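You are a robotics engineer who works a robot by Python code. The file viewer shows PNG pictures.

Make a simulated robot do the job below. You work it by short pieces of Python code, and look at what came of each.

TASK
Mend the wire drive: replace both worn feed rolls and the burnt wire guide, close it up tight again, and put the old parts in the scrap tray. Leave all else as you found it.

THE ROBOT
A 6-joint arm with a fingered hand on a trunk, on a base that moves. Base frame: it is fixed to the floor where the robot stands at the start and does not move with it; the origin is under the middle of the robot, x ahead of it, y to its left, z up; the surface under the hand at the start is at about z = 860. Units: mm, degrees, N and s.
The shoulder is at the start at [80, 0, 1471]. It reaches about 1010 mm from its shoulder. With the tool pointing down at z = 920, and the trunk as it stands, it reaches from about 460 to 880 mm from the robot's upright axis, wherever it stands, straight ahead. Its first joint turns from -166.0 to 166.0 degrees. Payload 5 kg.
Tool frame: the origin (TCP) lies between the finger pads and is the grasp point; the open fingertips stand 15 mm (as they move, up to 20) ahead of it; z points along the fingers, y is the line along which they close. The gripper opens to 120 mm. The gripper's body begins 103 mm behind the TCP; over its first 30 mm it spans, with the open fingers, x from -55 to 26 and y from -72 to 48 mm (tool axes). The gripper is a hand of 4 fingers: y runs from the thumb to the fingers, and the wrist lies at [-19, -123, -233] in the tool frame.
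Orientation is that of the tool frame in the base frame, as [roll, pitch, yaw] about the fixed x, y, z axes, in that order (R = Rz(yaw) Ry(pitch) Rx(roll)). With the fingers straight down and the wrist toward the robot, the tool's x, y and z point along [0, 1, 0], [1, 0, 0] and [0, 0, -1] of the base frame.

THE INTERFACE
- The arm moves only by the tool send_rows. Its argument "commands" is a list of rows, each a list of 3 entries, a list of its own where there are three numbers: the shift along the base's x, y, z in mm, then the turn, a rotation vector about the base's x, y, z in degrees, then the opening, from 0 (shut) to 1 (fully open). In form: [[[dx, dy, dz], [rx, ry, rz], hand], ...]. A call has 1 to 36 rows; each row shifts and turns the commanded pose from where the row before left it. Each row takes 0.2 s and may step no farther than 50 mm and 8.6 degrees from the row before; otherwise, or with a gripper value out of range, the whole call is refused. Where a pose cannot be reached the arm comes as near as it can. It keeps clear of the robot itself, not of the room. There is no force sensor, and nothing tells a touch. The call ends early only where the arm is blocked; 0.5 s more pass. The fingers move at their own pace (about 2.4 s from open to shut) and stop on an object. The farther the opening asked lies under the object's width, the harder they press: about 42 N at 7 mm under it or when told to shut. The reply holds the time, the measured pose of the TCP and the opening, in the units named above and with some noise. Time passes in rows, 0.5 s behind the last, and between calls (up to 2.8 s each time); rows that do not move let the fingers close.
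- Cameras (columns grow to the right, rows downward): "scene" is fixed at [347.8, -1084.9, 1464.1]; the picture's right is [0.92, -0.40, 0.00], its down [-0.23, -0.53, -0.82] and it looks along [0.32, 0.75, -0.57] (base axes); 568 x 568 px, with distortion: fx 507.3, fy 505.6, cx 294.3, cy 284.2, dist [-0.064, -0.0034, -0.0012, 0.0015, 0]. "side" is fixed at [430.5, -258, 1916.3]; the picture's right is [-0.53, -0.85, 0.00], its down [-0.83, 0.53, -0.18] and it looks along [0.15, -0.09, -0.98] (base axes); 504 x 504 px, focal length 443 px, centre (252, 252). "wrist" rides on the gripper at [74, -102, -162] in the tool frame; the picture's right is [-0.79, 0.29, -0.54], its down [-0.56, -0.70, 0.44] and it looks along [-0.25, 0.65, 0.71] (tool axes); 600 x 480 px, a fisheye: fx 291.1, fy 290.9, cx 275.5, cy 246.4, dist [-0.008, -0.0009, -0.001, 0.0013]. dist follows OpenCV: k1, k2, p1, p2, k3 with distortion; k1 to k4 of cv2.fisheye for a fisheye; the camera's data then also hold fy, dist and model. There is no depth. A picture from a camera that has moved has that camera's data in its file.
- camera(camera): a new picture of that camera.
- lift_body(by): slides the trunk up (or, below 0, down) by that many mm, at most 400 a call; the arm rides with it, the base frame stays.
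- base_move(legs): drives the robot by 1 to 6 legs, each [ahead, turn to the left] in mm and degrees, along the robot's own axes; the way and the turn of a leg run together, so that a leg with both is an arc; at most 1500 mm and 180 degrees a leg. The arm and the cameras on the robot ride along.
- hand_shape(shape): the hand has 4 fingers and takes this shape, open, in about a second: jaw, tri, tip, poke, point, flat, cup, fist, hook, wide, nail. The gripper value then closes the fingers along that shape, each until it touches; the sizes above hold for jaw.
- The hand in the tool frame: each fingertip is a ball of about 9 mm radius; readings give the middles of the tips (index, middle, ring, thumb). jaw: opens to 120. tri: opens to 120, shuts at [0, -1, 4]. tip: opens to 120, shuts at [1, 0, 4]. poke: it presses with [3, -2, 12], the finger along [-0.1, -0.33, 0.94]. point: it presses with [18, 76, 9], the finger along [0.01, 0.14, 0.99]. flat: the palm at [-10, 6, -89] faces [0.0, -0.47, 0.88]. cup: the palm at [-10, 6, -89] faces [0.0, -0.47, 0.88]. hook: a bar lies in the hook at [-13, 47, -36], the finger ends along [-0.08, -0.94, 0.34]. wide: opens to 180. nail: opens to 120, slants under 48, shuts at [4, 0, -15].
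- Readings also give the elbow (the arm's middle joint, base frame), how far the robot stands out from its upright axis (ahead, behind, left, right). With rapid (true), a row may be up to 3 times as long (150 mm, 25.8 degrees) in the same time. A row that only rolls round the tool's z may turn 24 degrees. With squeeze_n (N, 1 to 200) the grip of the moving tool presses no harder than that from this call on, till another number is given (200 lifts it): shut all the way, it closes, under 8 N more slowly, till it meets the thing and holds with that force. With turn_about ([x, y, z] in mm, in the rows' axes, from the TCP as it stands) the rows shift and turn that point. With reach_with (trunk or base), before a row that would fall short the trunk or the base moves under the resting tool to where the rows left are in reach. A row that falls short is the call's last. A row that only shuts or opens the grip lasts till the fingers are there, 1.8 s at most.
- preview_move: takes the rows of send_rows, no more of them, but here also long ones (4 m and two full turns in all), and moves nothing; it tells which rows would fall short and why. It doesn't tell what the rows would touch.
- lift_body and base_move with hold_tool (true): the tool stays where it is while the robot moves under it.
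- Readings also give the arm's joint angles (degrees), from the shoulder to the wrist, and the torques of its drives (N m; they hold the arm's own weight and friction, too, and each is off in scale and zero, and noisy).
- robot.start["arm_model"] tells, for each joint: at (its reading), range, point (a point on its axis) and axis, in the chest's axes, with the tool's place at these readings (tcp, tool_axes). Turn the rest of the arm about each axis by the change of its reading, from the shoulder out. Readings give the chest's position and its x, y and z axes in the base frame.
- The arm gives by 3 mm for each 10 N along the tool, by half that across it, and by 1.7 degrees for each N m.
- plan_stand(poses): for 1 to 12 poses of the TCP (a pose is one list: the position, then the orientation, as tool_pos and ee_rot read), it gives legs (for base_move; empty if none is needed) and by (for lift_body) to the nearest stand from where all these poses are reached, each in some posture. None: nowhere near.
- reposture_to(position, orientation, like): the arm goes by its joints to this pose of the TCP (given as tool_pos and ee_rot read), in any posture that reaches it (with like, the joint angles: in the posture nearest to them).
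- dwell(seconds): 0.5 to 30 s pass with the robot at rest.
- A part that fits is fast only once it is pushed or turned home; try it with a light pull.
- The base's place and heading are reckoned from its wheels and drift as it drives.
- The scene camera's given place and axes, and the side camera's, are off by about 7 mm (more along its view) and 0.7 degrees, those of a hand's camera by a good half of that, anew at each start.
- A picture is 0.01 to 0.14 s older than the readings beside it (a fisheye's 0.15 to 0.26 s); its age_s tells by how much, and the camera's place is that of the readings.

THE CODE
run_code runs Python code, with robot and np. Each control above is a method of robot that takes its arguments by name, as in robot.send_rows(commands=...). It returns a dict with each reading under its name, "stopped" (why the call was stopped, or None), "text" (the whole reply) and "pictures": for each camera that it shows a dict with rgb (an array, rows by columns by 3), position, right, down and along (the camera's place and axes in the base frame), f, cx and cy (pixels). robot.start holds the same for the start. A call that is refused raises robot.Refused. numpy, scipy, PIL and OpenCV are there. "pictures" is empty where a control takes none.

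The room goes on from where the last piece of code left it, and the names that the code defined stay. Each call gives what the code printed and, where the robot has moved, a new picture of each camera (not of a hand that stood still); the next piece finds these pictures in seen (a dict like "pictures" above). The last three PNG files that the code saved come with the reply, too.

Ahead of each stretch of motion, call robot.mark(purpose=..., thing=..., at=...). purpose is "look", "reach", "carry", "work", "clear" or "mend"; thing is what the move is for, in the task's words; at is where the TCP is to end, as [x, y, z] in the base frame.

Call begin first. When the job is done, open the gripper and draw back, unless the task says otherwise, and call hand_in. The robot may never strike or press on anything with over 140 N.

Request:
begin()

```text
The code runs in /workdir/runs/start0.
clock: 0.0
tool_pos: [714.7, 1.4, 1063.4]
ee_rot: [179.9, 0.0, 90.1]
grip_width: 119.5
shape: jaw
fingertips: [[7.7, 68.1, 4.6], [-13.9, 69.3, 5.1], [-36.1, 68.5, -0.2], [-0.5, -68.3, 1.7]]
joint angles: [2.1, 26.6, 0.0, 100.3, 1.2, -89.9, -1.6]
joint torques: [0.0, 24.92, -0.94, 9.83, 0.2, 1.48, -0.09]
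elbow: [295.0, -8.1, 1121.7]
trunk travel left (down, up): [-750.0, 90.0]
robot x, y, heading: [0.4, -0.0, -0.4]
stands out: [807.0, 296.0, 338.0, 338.0]
chest position: [0.0, 0.5, 1471.3]
chest axes: [[1.0, 0.0, -0.0001], [0.0, 1.0, 0.0], [0.0001, 0.0, 1.0]]
at 0 s; pictures: scene, wrist, side
```

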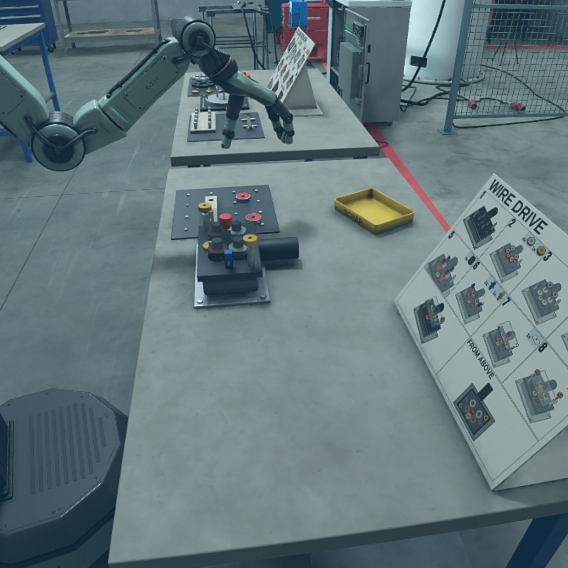

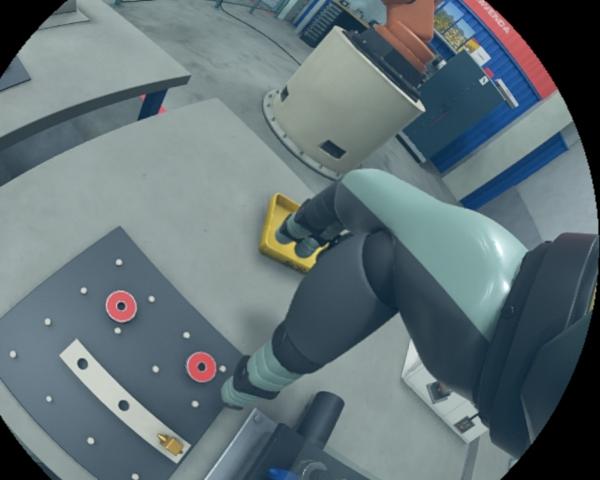

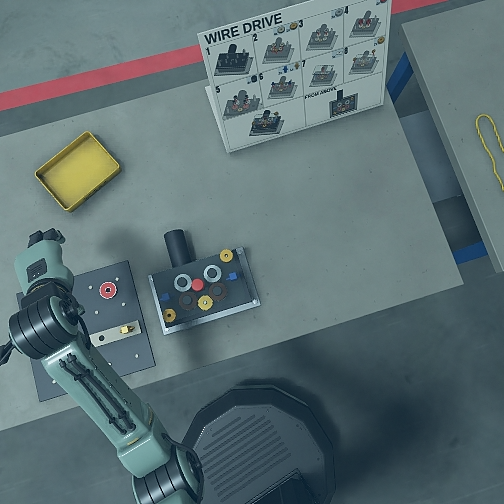

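```python
import numpy as np, cv2, json
from PIL import Image
print(robot.start.keys())
for k,v in robot.start.items():
    if k not in('pictures',): print(k, v)
P=robot.start['pictures']
for k,v in P.items():
    print(k,{a:(b if a!='rgb' else b.shape) for a,b in v.items()})
def crop(rgb,x0,y0,x1,y1,s,name):
    im=Image.fromarray(rgb[y0:y1,x0:x1]).resize((int((x1-x0)*s),int((y1-y0)*s)),Image.LANCZOS); im.save(name)
crop(P['side']['rgb'],190,0,400,160,6,'a.png')
crop(P['scene']['rgb'],390,165,568,495,4,'b.png')
crop(P['side']['rgb'],130,215,280,345,8,'c.png')
```

```text
dict_keys(['stopped', 'text', 'clock', 'tool_pos', 'ee_rot', 'grip_width', 'shape', 'fingertips', 'joint angles', 'joint torques', 'elbow', 'trunk travel left (down, up)', 'robot x, y, heading', 'stands out', 'chest position', 'chest axes', 'pictures', 'arm_model'])
stopped None
text clock: 0.0
tool_pos: [714.7, 1.4, 1063.4]
ee_rot: [179.9, 0.0, 90.1]
grip_width: 119.5
shape: jaw
fingertips: [[7.7, 68.1, 4.6], [-13.9, 69.3, 5.1], [-36.1, 68.5, -0.2], [-0.5, -68.3, 1.7]]
joint angles: [2.1, 26.6, 0.0, 100.3, 1.2, -89.9, -1.6]
joint torques: [0.0, 24.92, -0.94, 9.83, 0.2, 1.48, -0.09]
elbow: [295.0, -8.1, 1121.7]
trunk travel left (down, up): [-750.0, 90.0]
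robot x, y, heading: [0.4, -0.0, -0.4]
stands out: [807.0, 296.0, 338.0, 338.0]
chest position: [0.0, 0.5, 1471.3]
chest axes: [[1.0, 0.0, -0.0001], [0.0, 1.0, 0.0], [0.0001, 0.0, 1.0]]
clock 0.0
tool_pos [714.7, 1.4, 1063.4]
ee_rot [179.9, 0.0, 90.1]
grip_width 119.5
shape jaw
fingertips [[7.7, 68.1, 4.6], [-13.9, 69.3, 5.1], [-36.1, 68.5, -0.2], [-0.5, -68.3, 1.7]]
joint angles [2.1, 26.6, 0.0, 100.3, 1.2, -89.9, -1.6]
joint torques [0.0, 24.92, -0.94, 9.83, 0.2, 1.48, -0.09]
elbow [295.0, -8.1, 1121.7]
trunk travel left (down, up) [-750.0, 90.0]
robot x, y, heading [0.4, -0.0, -0.4]
stands out [807.0, 296.0, 338.0, 338.0]
chest position [0.0, 0.5, 1471.3]
chest axes [[1.0, 0.0, -0.0001], [0.0, 1.0, 0.0], [0.0001, 0.0, 1.0]]
arm_model {'at': [2.06, 26.59, 0.0, 100.28, 1.24, -89.89, -1.64], 'range': [[-164.0, 164.0], [-66.0, 124.0], [0.0, 0.0], [2.0, 147.0], [-164.0, 164.0], [-115.0, 115.0], [-172.0, 172.0]], 'point': [[79.8, 0.0, 105.1], [79.9, 0.0, 0.1], [134.5, -2.0, -109.1], [296.6, -7.8, -346.6], [406.8, -11.8, -312.3], [591.5, -18.4, -173.6], [633.6, -18.4, -229.5]], 'axis': [[0.0001, 0.0, -1.0], [-0.036, -0.9994, 0.0], [0.0, 0.0, 0.0], [-0.036, -0.9994, 0.0], [0.7994, -0.0288, 0.6001], [-0.023, -0.9996, -0.0173], [0.6019, 0.0, -0.7985]], 'slides': [False, False, False, False, False, False, False], 'tcp': [714.5, 1.0, -406.6], 'tool_axes': [[0.0001, 1.0, 0.0], [1.0, -0.0001, 0.0002], [0.0002, 0.0, -1.0]]}
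scene {'position': array([  347.8, -1084.9,  1464.1]), 'right': array([ 0.9183, -0.3958,  0.    ]), 'down': array([-0.2266, -0.5258, -0.8199]), 'along': array([ 0.3245,  0.7529, -0.5726]), 'f': 507.3, 'cx': 294.3, 'cy': 284.2, 'fy': 505.6, 'dist': array([-0.064 , -0.0034, -0.0012,  0.0015,  0.    ]), 'model': 'radial', 'age_s': 0.021, 'rgb': (568, 568, 3)}
wrist {'position': array([ 613.4,   74.1, 1225.4]), 'right': array([ 0.289 , -0.7881,  0.5436]), 'down': array([-0.7   , -0.5613, -0.4416]), 'along': array([ 0.6531, -0.2529, -0.7138]), 'f': 291.1, 'cx': 275.5, 'cy': 246.4, 'fy': 290.9, 'dist': array([-0.008 , -0.0009, -0.001 ,  0.0013]), 'model': 'fisheye', 'age_s': 0.22, 'rgb': (480, 600, 3)}
side {'position': array([ 430.5, -258. , 1916.3]), 'right': array([-0.5341, -0.8454,  0.    ]), 'down': array([-0.8321,  0.5257, -0.177 ]), 'along': array([ 0.1496, -0.0945, -0.9842]), 'f': 442.9, 'cx': 252.0, 'cy': 252.0, 'age_s': 0.02, 'rgb': (504, 504, 3)}
at 0 s; pictures: a.png, b.png, c.png
```

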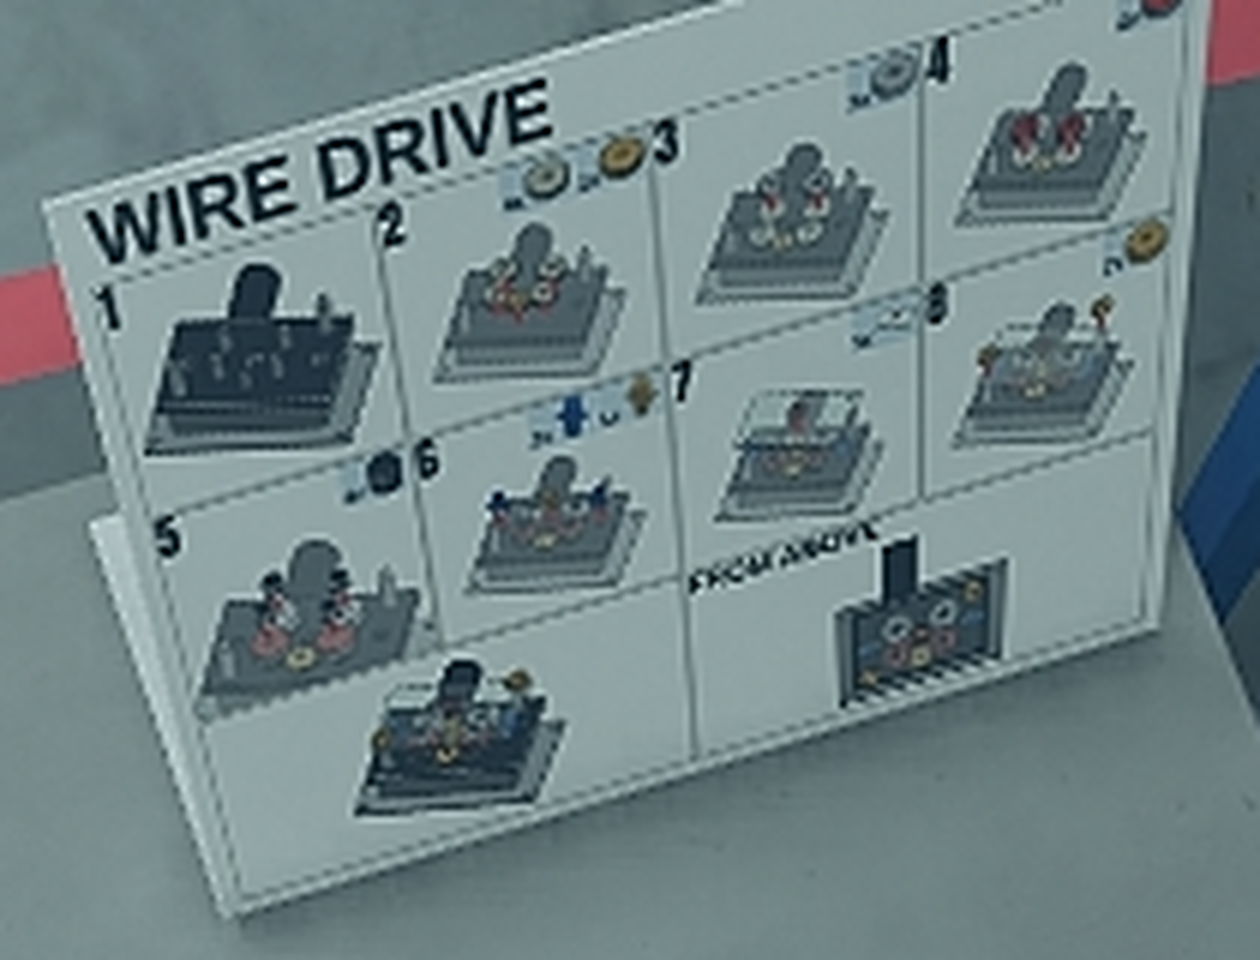

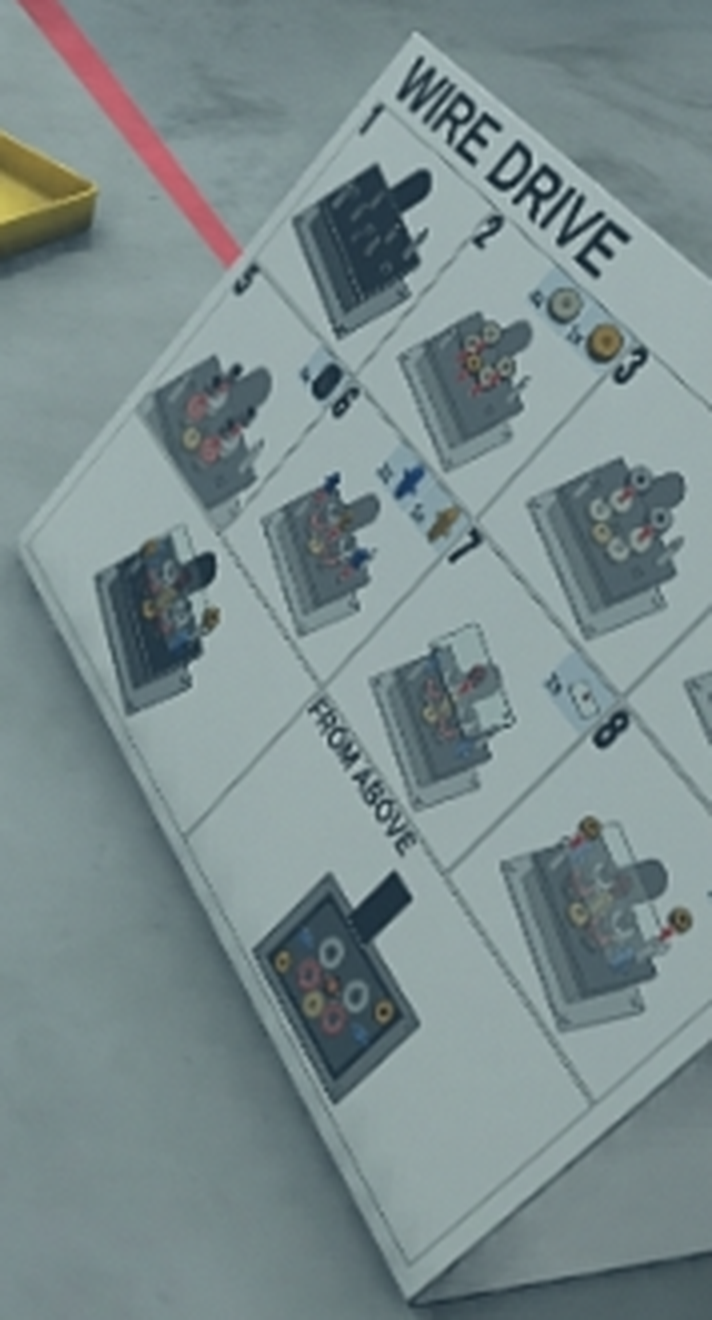

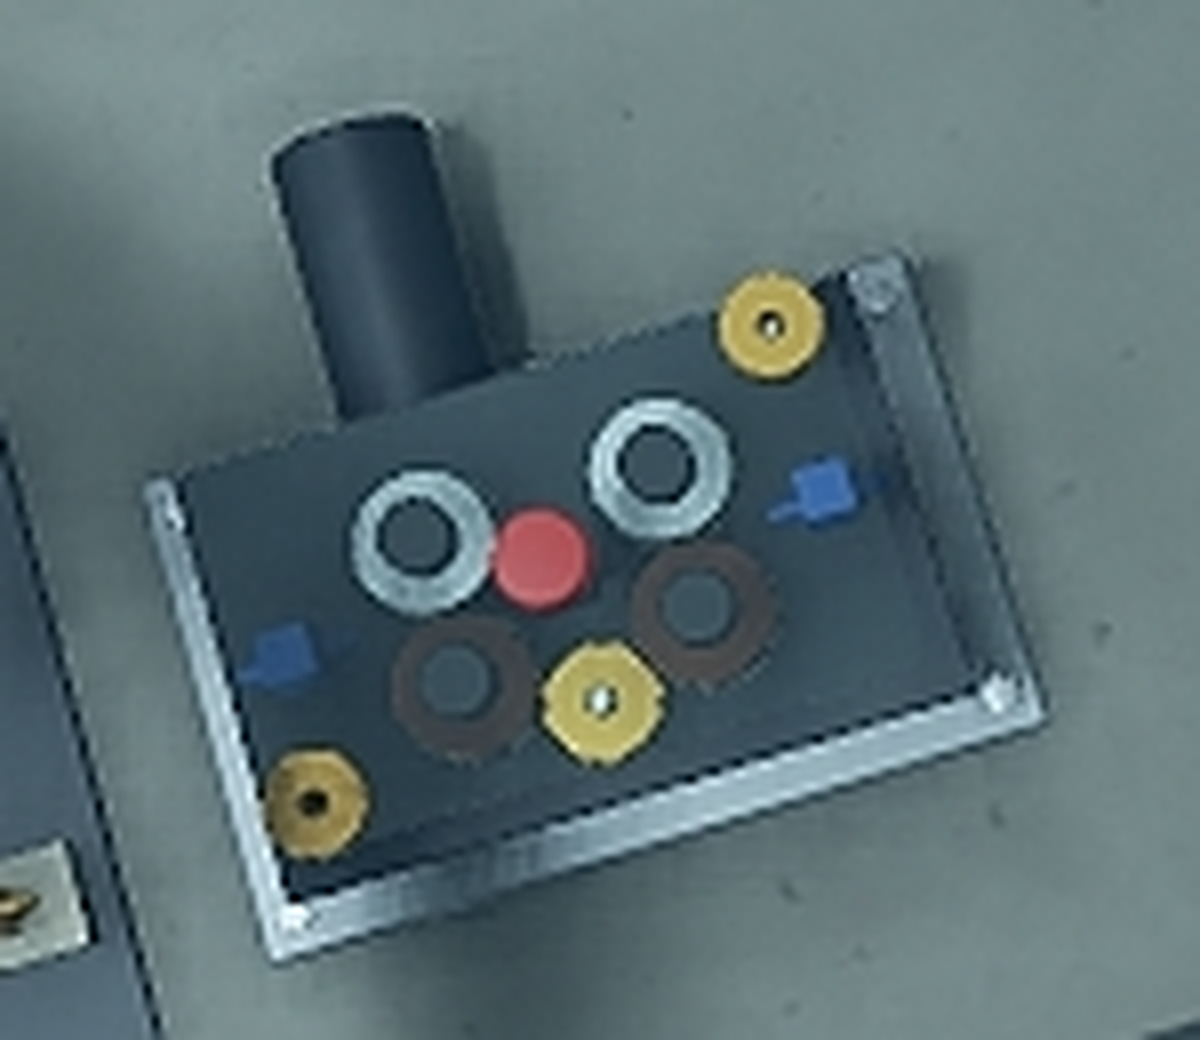

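```python
def avg(cam,n=8):
    ims=[];
    for i in range(n):
        r=robot.camera(camera=cam); p=r['pictures'][cam]; ims.append(p['rgb'].astype(np.float32))
    p=dict(p); p['rgb']=np.clip(np.mean(ims,0),0,255).astype(np.uint8); p['ims']=ims
    return p,r
S0,r=avg('scene'); print(r['text'])
D0,r=avg('side'); W0,r=avg('wrist'); print(r['clock'])
crop(S0['rgb'],160,175,310,315,8,'a.png')
crop(D0['rgb'],20,250,170,410,7,'b.png')
crop(W0['rgb'],0,210,360,480,3.5,'c.png')
```

```text
taken
Traceback (most recent call last):
  File "code2", line 9, in <module>
    D0,r=avg('side'); W0,r=avg('wrist'); print(r['clock'])
                                               ~^^^^^^^^^
KeyError: 'clock'
at 0 s; pictures: none, as the robot has not moved
```

```python
print(r.keys())
crop(S0['rgb'],160,175,310,315,8,'a.png')
crop(D0['rgb'],20,250,170,410,7,'b.png')
crop(W0['rgb'],0,210,360,480,3.5,'c.png')
print(np.std(np.array(S0['ims']),0).mean(), np.std(np.array(W0['ims']),0).mean())
```

```text
dict_keys(['stopped', 'text', 'taken', 'pictures'])
0.69095474 4.7072034
at 0 s; pictures: a.png, b.png, c.png
```

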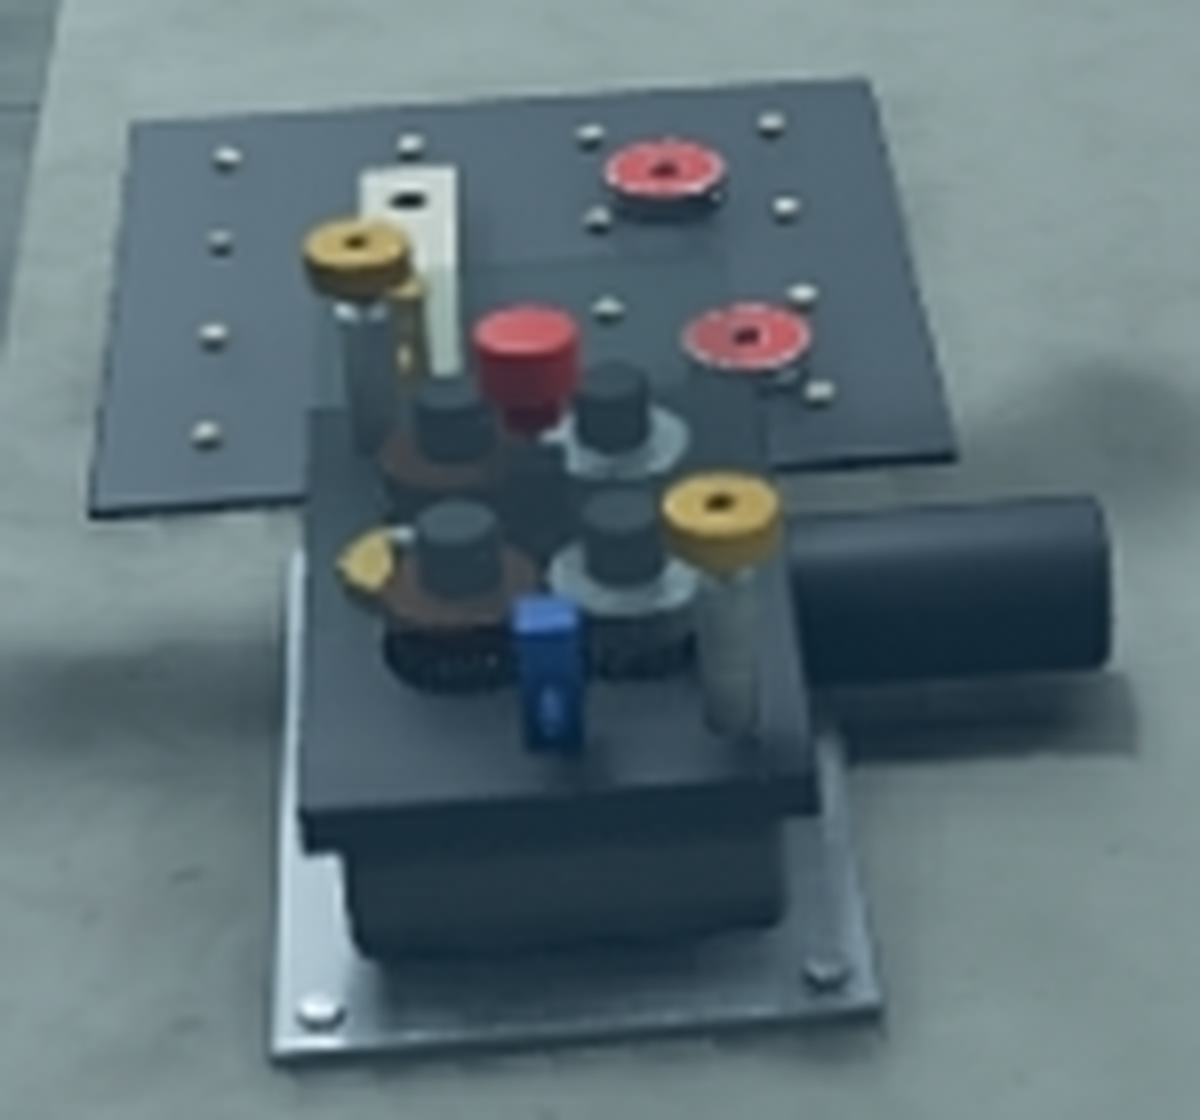

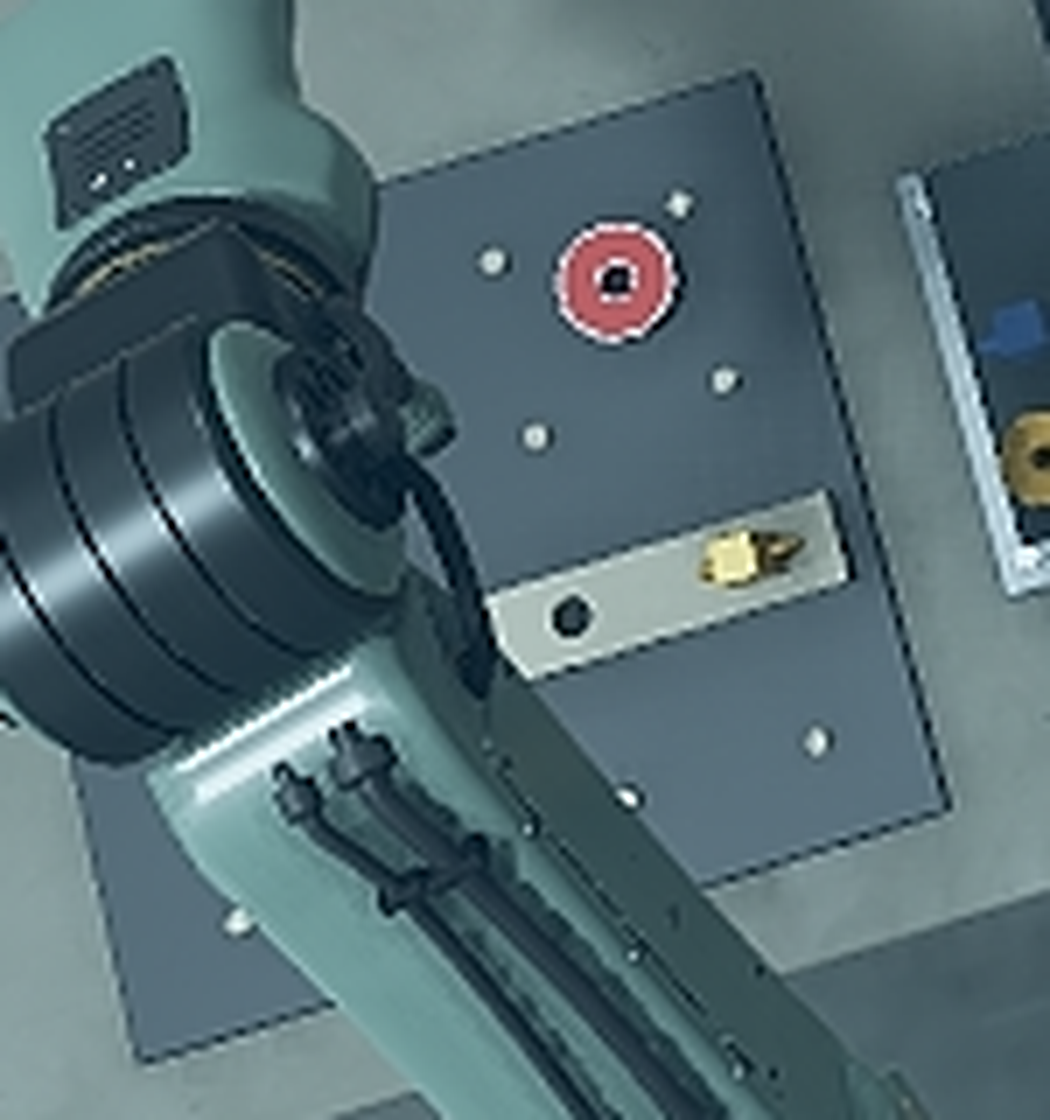

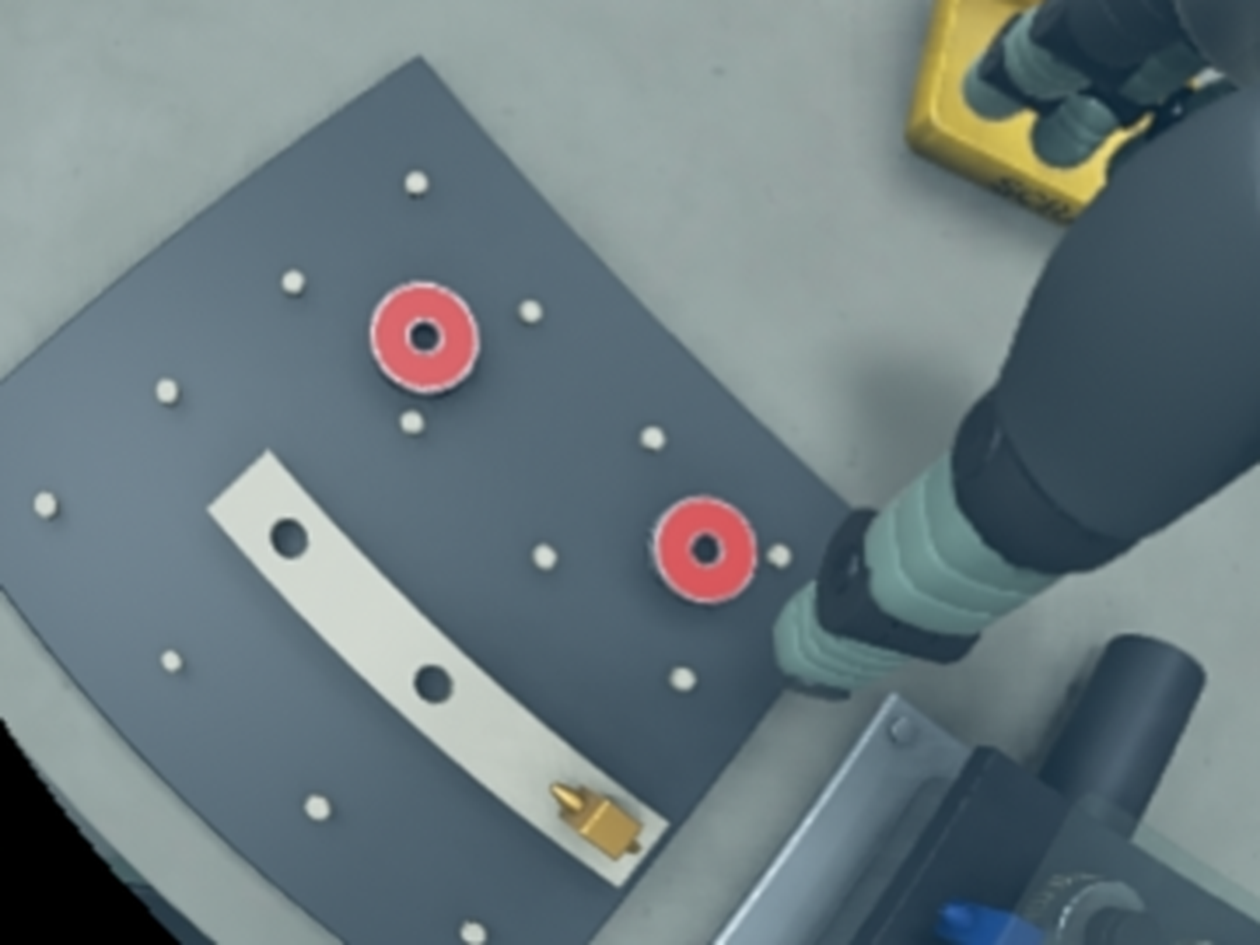

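```python
from scipy.spatial.transform import Rotation as Rot
from scipy.optimize import least_squares
def Rcam(p): return np.array([p['right'],p['down'],p['along']],float)
def proj(p,X):
    X=np.atleast_2d(np.array(X,float)); c=(X-p['position'])@Rcam(p).T
    fx=p['f']; fy=p.get('fy',fx); m=p.get('model')
    x=c[:,0]/c[:,2]; y=c[:,1]/c[:,2]
    if m=='fisheye':
        rr=np.hypot(c[:,0],c[:,1]); th=np.arctan2(rr,c[:,2]); k=p['dist']
        td=th*(1+k[0]*th**2+k[1]*th**4+k[2]*th**6+k[3]*th**8)
        x=c[:,0]/np.maximum(rr,1e-9)*td; y=c[:,1]/np.maximum(rr,1e-9)*td
    elif m=='radial':
        k1,k2,p1,p2,k3=p['dist']; r2=x*x+y*y; q=1+k1*r2+k2*r2**2+k3*r2**3
        x,y=x*q+2*p1*x*y+p2*(r2+2*x*x), y*q+p1*(r2+2*y*y)+2*p2*x*y
    return np.stack([fx*x+p['cx'],fy*y+p['cy']],1)
def ray(p,uv):
    fx=p['f']; fy=p.get('fy',fx); m=p.get('model')
    x=(uv[0]-p['cx'])/fx; y=(uv[1]-p['cy'])/fy
    if m=='fisheye':
        td=np.hypot(x,y); th=td; k=p['dist']
        for i in range(20): th=td/(1+k[0]*th**2+k[1]*th**4+k[2]*th**6+k[3]*th**8)
        d=np.array([x/td*np.sin(th),y/td*np.sin(th),np.cos(th)])
    else:
        if m=='radial':
            k1,k2,p1,p2,k3=p['dist']; x0,y0=x,y
            for i in range(20):
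                r2=x*x+y*y; q=1+k1*r2+k2*r2**2+k3*r2**3
                x=(x0-(2*p1*x*y+p2*(r2+2*x*x)))/q; y=(y0-(p1*(r2+2*y*y)+2*p2*x*y))/q
        d=np.array([x,y,1.]); d/=np.linalg.norm(d)
    return np.linalg.solve(Rcam(p),d)
def onz(p,uv,z):
    d=ray(p,uv); o=p['position']; return o+d*(z-o[2])/d[2]
def tri(obs):
    A=np.zeros((3,3)); b=np.zeros(3)
    for p,uv in obs:
        d=ray(p,uv); d/=np.linalg.norm(d); M=np.eye(3)-np.outer(d,d); A+=M; b+=M@p['position']
    X=np.linalg.solve(A,b)
    return X,[np.round(proj(p,X)[0]-uv,1) for p,uv in obs]
def cuv(x0,y0,s): return lambda u,v: np.array([x0+(u+.5)/s-.5,y0+(v+.5)/s-.5])
sc=cuv(160,175,8); sd=cuv(130,215,8); sd2=cuv(20,250,7); wr=cuv(0,210,3.5)
pts={'nutR':[(S0,sc(721,502)),(D0,sd(770,325))],
'nutL':[(S0,sc(357,242)),(D0,sd(315,803))],
'knob':[(S0,sc(526,327)),(D0,sd(540,558))],
'capFR':[(S0,sc(455,520)),(D0,sd(695,605))],
'capFL':[(S0,sc(447,393)),(D0,sd(455,681))],
'capPR':[(S0,sc(620,510)),(D0,sd(655,464))],
'capPL':[(S0,sc(612,380)),(D0,sd(415,538))],
'blueR':[(S0,sc(546,614)),(D0,sd(826,490))],
'new1':[(S0,sc(746,336)),(D0,sd2(616,281)),(W0,wr(705,549))],
'new2':[(S0,sc(664,169)),(W0,wr(424,337))],
'bolt':[(S0,sc(320,1010)),(D0,sd(1000,692))],
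'bolt2':[(S0,sc(825,968)),(D0,sd(876,288))],
'boardc':[(S0,sc(957,455)),(D0,sd2(755,72))],
'boardc2':[(S0,sc(90,512)),(D0,sd2(948,808))],
'boardc3':[(S0,sc(868,80)),(W0,wr(420,56))],
'boardc4':[(S0,sc(133,124)),(D0,sd2(140,1060))],
'hole2':[(D0,sd2(571,617)),(W0,wr(433,683))],
'hole1':[(S0,sc(408,200)),(W0,wr(289,538))],
'guide':[(D0,sd2(735,558)),(W0,wr(612,833))],
}
for k,o in pts.items():
    X,e=tri(o); print(k,np.round(X,1),e)
def warp(p,corn,W,H,name):
    M=cv2.getPerspectiveTransform(np.float32(corn),np.float32([[0,0],[W,0],[W,H],[0,H]]))
    Image.fromarray(cv2.warpPerspective(p['rgb'],M,(W,H),flags=cv2.INTER_LANCZOS4)).save(name)
a=cuv(190,0,6)
crop(S0['rgb'],440,190,568,350,9,'a.png')
crop(S0['rgb'],405,280,568,450,8,'b.png')
crop(D0['rgb'],220,10,390,145,8,'c.png')
```

```text
nutR [ 595.7 -296.4  996.1] [array([-0.8,  0.2]), array([-0.3, -0.7])]
nutL [ 552.2 -132.1  998. ] [array([-1. ,  0.2]), array([-0.4, -0.9])]
knob [ 573.9 -214.  1007.2] [array([-1. ,  0.2]), array([-0.3, -0.9])]
capFR [ 545.8 -240.6  973.4] [array([-0.7,  0.2]), array([-0.2, -0.6])]
capFL [ 562.5 -176.2  973.1] [array([-0.6,  0.1]), array([-0.2, -0.5])]
capPR [ 584.1 -251.4  973. ] [array([-0.8,  0.2]), array([-0.3, -0.7])]
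capPL [ 602.1 -186.9  973.3] [array([-1.1,  0.3]), array([-0.4, -1. ])]
blueR [ 554.1 -286.5  970.1] [array([-0.9,  0.2]), array([-0.3, -0.7])]
new1 [694.4 -20.6 886. ] [array([-0.4,  1. ]), array([-2.3, -0.1]), array([2.1, 2.2])]
new2 [708.2 100.3 890.2] [array([-0.5,  0.2]), array([ 0.7, -0.8])]
bolt [ 487.3 -300.5  883.3] [array([-0.5,  0.1]), array([-0.2, -0.3])]
bolt2 [ 606.  -332.9  883.8] [array([ 0.4, -0.1]), array([0.1, 0.3])]
boardc [732.3 -97.8 877.5] [array([-0.7,  0.2]), array([-0.3, -0.7])]
boardc2 [487.1 -31.9 879.5] [array([-0.8,  0.1]), array([-0.3, -0.8])]
boardc3 [802.9 164.7 878. ] [array([-1. ,  0.6]), array([ 1.6, -1.8])]
boardc4 [556.7 224.9 882.8] [array([-0.6,  0.1]), array([-0.3, -0.6])]
hole2 [607.6  44.1 870.6] [array([-0.1, -0.9]), array([-1.4,  1. ])]
hole1 [624.4 104.2 893.8] [array([ 0.3, -0. ]), array([-0.4,  0.5])]
guide [589.8 -19.7 906.8] [array([-0.1, -1. ]), array([-1.4,  1.3])]
at 0 s; pictures: a.png, b.png, c.png
```

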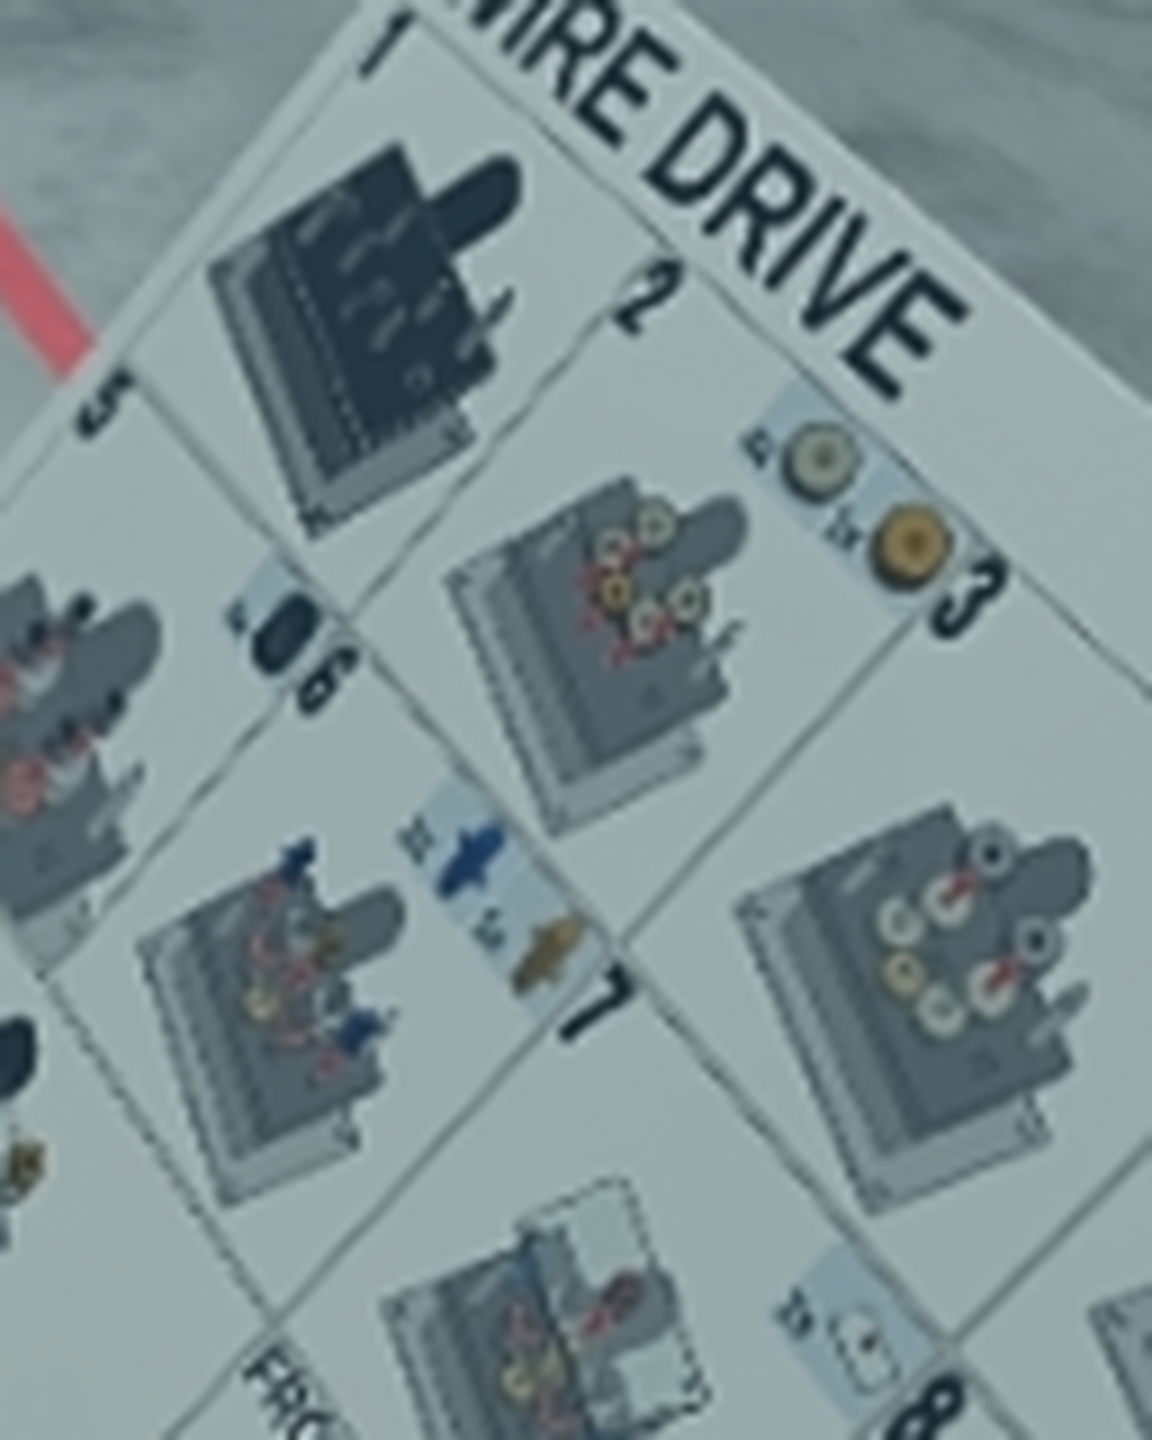

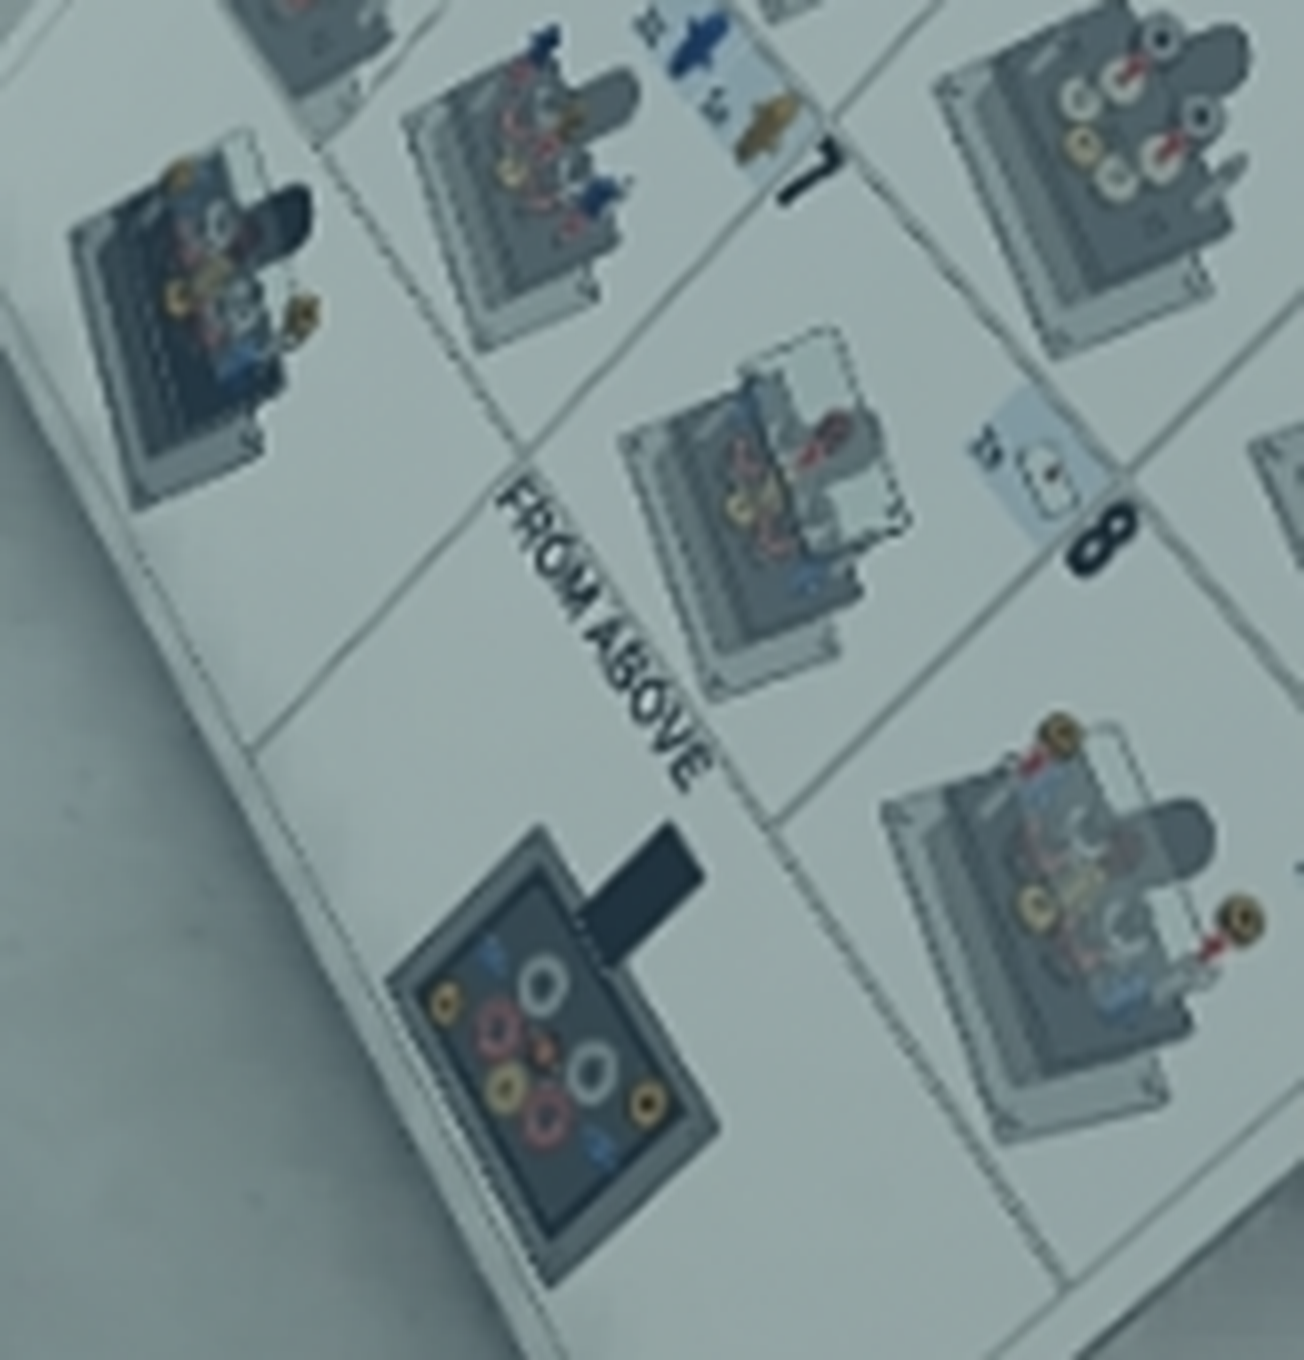

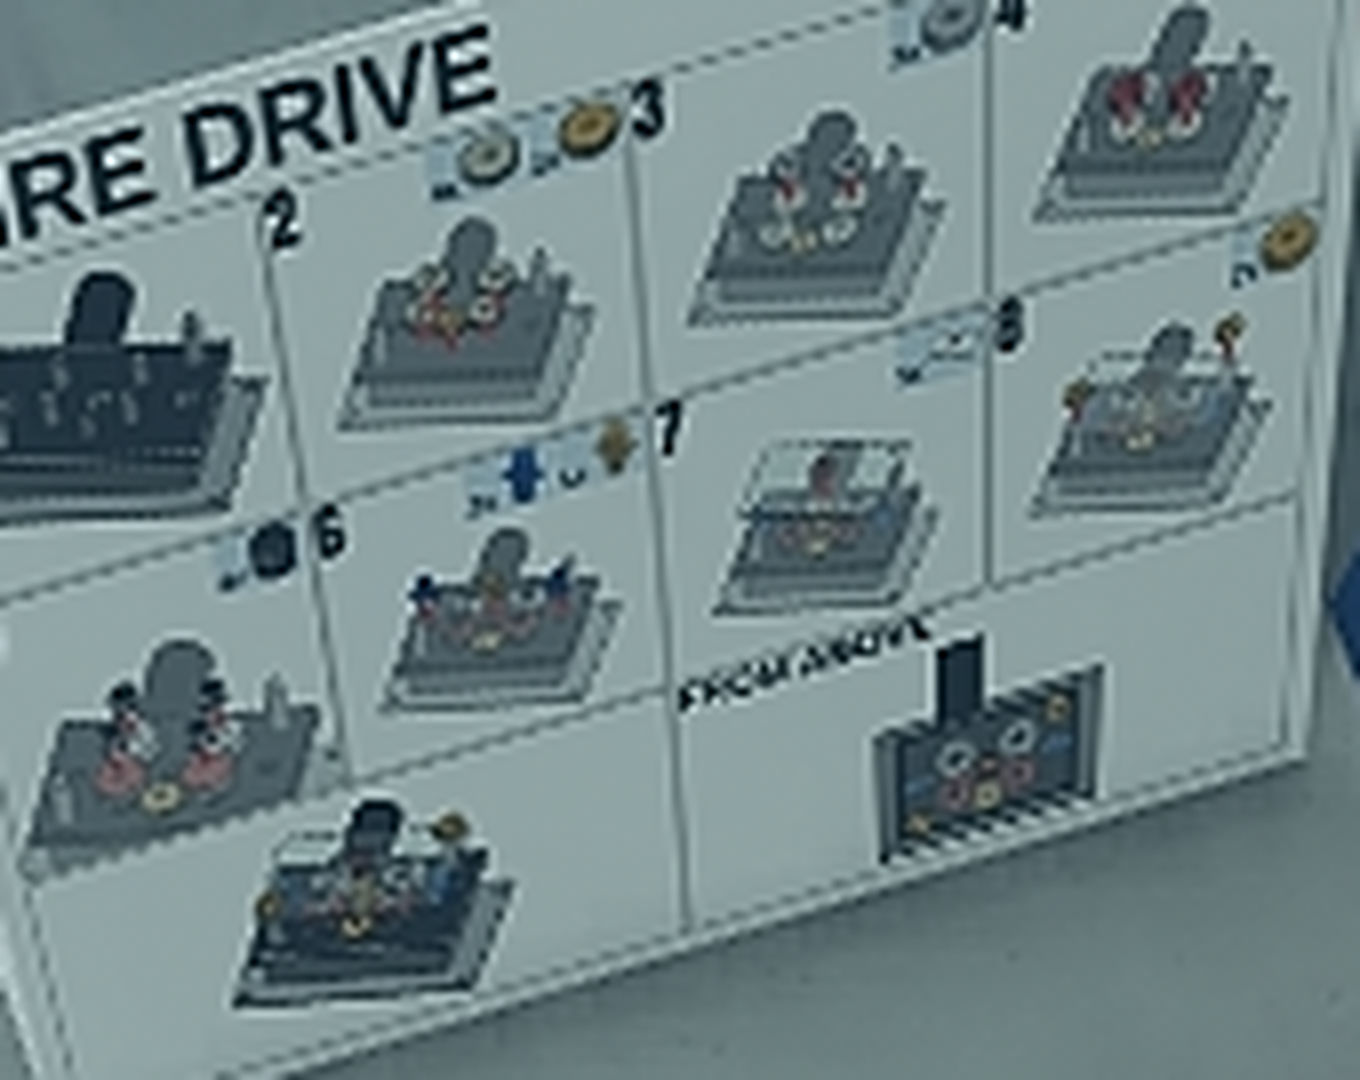

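```python
AM=robot.start['arm_model']; chest=np.array(robot.start['chest position'])
q0=np.array(AM['at']); JP=np.array(AM['point']); JA=np.array(AM['axis']); JR=np.array(AM['range'])
T0p=np.array(AM['tcp']); T0R=np.array(AM['tool_axes']).T
act=[0,1,3,4,5,6]
def fk(q,dz=0,full=False):
    R=np.eye(3); t=np.zeros(3); pts=[]
    for i in act:
        pts.append(R@JP[i]+t+chest+[0,0,dz])
        a=JA[i]/np.linalg.norm(JA[i]); Ri=Rot.from_rotvec(a*np.radians(q[i]-q0[i])).as_matrix()
        t=R@(JP[i]-Ri@JP[i])+t; R=R@Ri
    p=R@T0p+t+chest+[0,0,dz]
    return (p,R@T0R,np.array(pts)) if full else (p,R@T0R)
def Rz(a): return Rot.from_euler('z',a,degrees=True).as_matrix()
Rdown=np.array([[0,1,0],[1,0,0],[0,0,-1.]]).T
def Ry_(yaw): return Rz(yaw)@Rdown      # yaw = heading of tool y (thumb->fingers)
def ik(p,R,qi,dz=0):
    def f(x):
        q=qi.copy(); q[act]=x; a,b=fk(q,dz)
        return np.r_[a-p,200*Rot.from_matrix(b@R.T).as_rotvec()]
    s=least_squares(f,np.clip(qi[act],JR[act,0]+.1,JR[act,1]-.1),bounds=(JR[act,0],JR[act,1]))
    q=qi.copy(); q[act]=s.x; return q,np.linalg.norm(s.fun)
for name,p in dict(nutR=[596,-296,980],nutL=[552,-132,980],roll=[554,-208,940]).items():
    print(name)
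    for sg in(1,-1):
        q=q0.copy()
        for yaw in range(0,sg*200,sg*20):
            q,e=ik(np.array(p,float),Ry_(yaw),q); print('  ',yaw,np.round(q,0),round(e,1))
            if e>5: break
for uv in [(36,175),(88,131),(122,164),(71,212)]: print(onz(D0,uv,900).round())
for uv in [(334,198),(371,188),(415,211),(376,226)]: print(onz(S0,uv,900).round())
```

```text
nutR
   0 [ 39.  21.   0.  94.  22. -85. -35.] 0.0
   20 [ 41.  26.   0.  86.  32. -92. -54.] 0.0
   40 [ 42.  32.   0.  76.  37. -99. -73.] 0.0
   60 [  41.   39.    0.   63.   38. -106.  -91.] 0.0
   80 [  39.   47.    0.   49.   34. -112. -111.] 0.0
   100 [  37.   55.    0.   31.   27. -113. -132.] 0.0
   120 [  33.   65.    0.   12.   17. -109. -153.] 4.3
   140 [  30.   65.    0.   12.    6. -111. -170.] 8.3
   0 [ 39.  21.   0.  94.  22. -85. -35.] 0.0
   -20 [ 35.  17.   0.  99.   9. -81. -13.] 0.0
   -40 [ 30.  16.   0. 101.  -6. -81.   9.] 0.0
   -60 [ 25.  18.   0.  99. -21. -85.  31.] 0.0
   -80 [ 21.  21.   0.  94. -31. -93.  52.] 0.0
   -100 [  18.   26.    0.   85.  -38. -102.   70.] 0.0
   -120 [  18.   33.    0.   74.  -39. -111.   89.] 0.0
   -140 [  19.   40.    0.   60.  -36. -115.  109.] 12.5
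nutL
   0 [ 24.   5.   0. 117.  14. -87. -20.] 0.0
   20 [ 28.   8.   0. 112.  27. -93. -40.] 0.0
   40 [  30.   14.    0.  105.   35. -102.  -58.] 0.0
   60 [  30.   19.    0.   96.   40. -110.  -74.] 0.0
   80 [  29.   23.    0.   89.   41. -115.  -90.] 17.2
   0 [ 24.   5.   0. 117.  14. -87. -20.] 0.0
   -20 [ 17.   3.   0. 119.  -2. -85.   2.] 0.0
   -40 [ 11.   3.   0. 118. -17. -89.  25.] 0.0
   -60 [  5.   6.   0. 115. -30. -97.  45.] 0.0
   -80 [   2.   11.    0.  108.  -38. -107.   63.] 0.0
   -100 [   1.   16.    0.  101.  -42. -115.   80.] 6.0
roll
   0 [ 33.   8.   0. 106.  19. -82. -30.] 0.0
   20 [ 36.  12.   0. 100.  30. -89. -51.] 0.0
   40 [ 38.  18.   0.  92.  36. -98. -69.] 0.0
   60 [  37.   24.    0.   82.   39. -107.  -86.] 0.0
   80 [  35.   30.    0.   72.   37. -115. -103.] 0.0
   100 [  32.   38.    0.   54.   31. -115. -122.] 28.5
   0 [ 33.   8.   0. 106.  19. -82. -30.] 0.0
   -20 [ 28.   5.   0. 110.   5. -78.  -7.] 0.0
   -40 [ 21.   4.   0. 110. -11. -79.  17.] 0.0
   -60 [ 16.   7.   0. 107. -25. -86.  40.] 0.0
   -80 [ 12.  11.   0. 102. -34. -96.  60.] 0.0
   -100 [  10.   16.    0.   94.  -39. -106.   77.] 0.0
   -120 [  10.   22.    0.   85.  -39. -115.   95.] 2.3
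   -140 [  11.   25.    0.   77.  -35. -115.  114.] 36.7
[1022.  -17.  900.]
[1055. -177.  900.]
[ 936. -205.  900.]
[896. -44. 900.]
[915. -26. 900.]
[1035.  -10.  900.]
[1065. -171.  900.]
[ 936. -200.  900.]
at 0 s; pictures: none, as the robot has not moved
```

```python
from PIL import ImageDraw
def pose(r): return np.array(r['tool_pos'],float),Rot.from_euler('xyz',r['ee_rot'],degrees=True).as_matrix()
def show(p,x0,y0,x1,y1,s,name,pts=None,lines=None,gain=1.,gam=1.):
    a=p['rgb'][y0:y1,x0:x1].astype(np.float32)/255
    a=np.clip((a*gain)**gam*255,0,255).astype(np.uint8)
    im=Image.fromarray(a).resize((int((x1-x0)*s),int((y1-y0)*s)),Image.BICUBIC); d=ImageDraw.Draw(im)
    f=lambda uv:((uv[0]-x0+.5)*s-.5,(uv[1]-y0+.5)*s-.5)
    if pts is not None:
        for uv in proj(p,pts):
            u,v=f(uv); d.line([u-5,v,u+5,v],fill=(255,0,255)); d.line([u,v-5,u,v+5],fill=(255,0,255))
    for L in lines or []:
        d.line([f(uv) for uv in proj(p,L)],fill=(0,255,0))
    if name: im.save(name)
    return im
def ball(p,c,r):
    d=c-p['position']; d/=np.linalg.norm(d); a=np.cross(d,[0,0.1,1]); a/=np.linalg.norm(a); b=np.cross(d,a)
    t=np.linspace(0,2*np.pi,40)[:,None]; return c+r*(a*np.cos(t)+b*np.sin(t))
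def circ(c,r,R=np.eye(3)):
    t=np.linspace(0,2*np.pi,60)[:,None]; return np.array(c)+r*(R[:,0]*np.cos(t)+R[:,1]*np.sin(t))
tp,tR=pose(robot.start); tips=tp+np.array(robot.start['fingertips'])@tR.T
show(S0,190,40,310,160,9,'a.png',tips,[ball(S0,t,9) for t in tips],gam=.7)
show(D0,0,215,100,315,9,'b.png',tips,[ball(D0,t,9) for t in tips],gam=.7)
show(W0,200,160,440,430,4,'c.png',tips,[ball(W0,t,9) for t in tips],gam=.7)
for i in range(3):
    p=robot.camera(camera='wrist')['pictures']['wrist']; print(p['position'],p['along'],p['right'])
```

```text
[ 613.4   74.1 1225.4] [ 0.6531 -0.2529 -0.7138] [ 0.289  -0.7881  0.5436]
[ 613.4   74.1 1225.4] [ 0.6531 -0.2529 -0.7138] [ 0.289  -0.7881  0.5436]
[ 613.4   74.1 1225.4] [ 0.6531 -0.2529 -0.7138] [ 0.289  -0.7881  0.5436]
at 0 s; pictures: a.png, b.png, c.png
```

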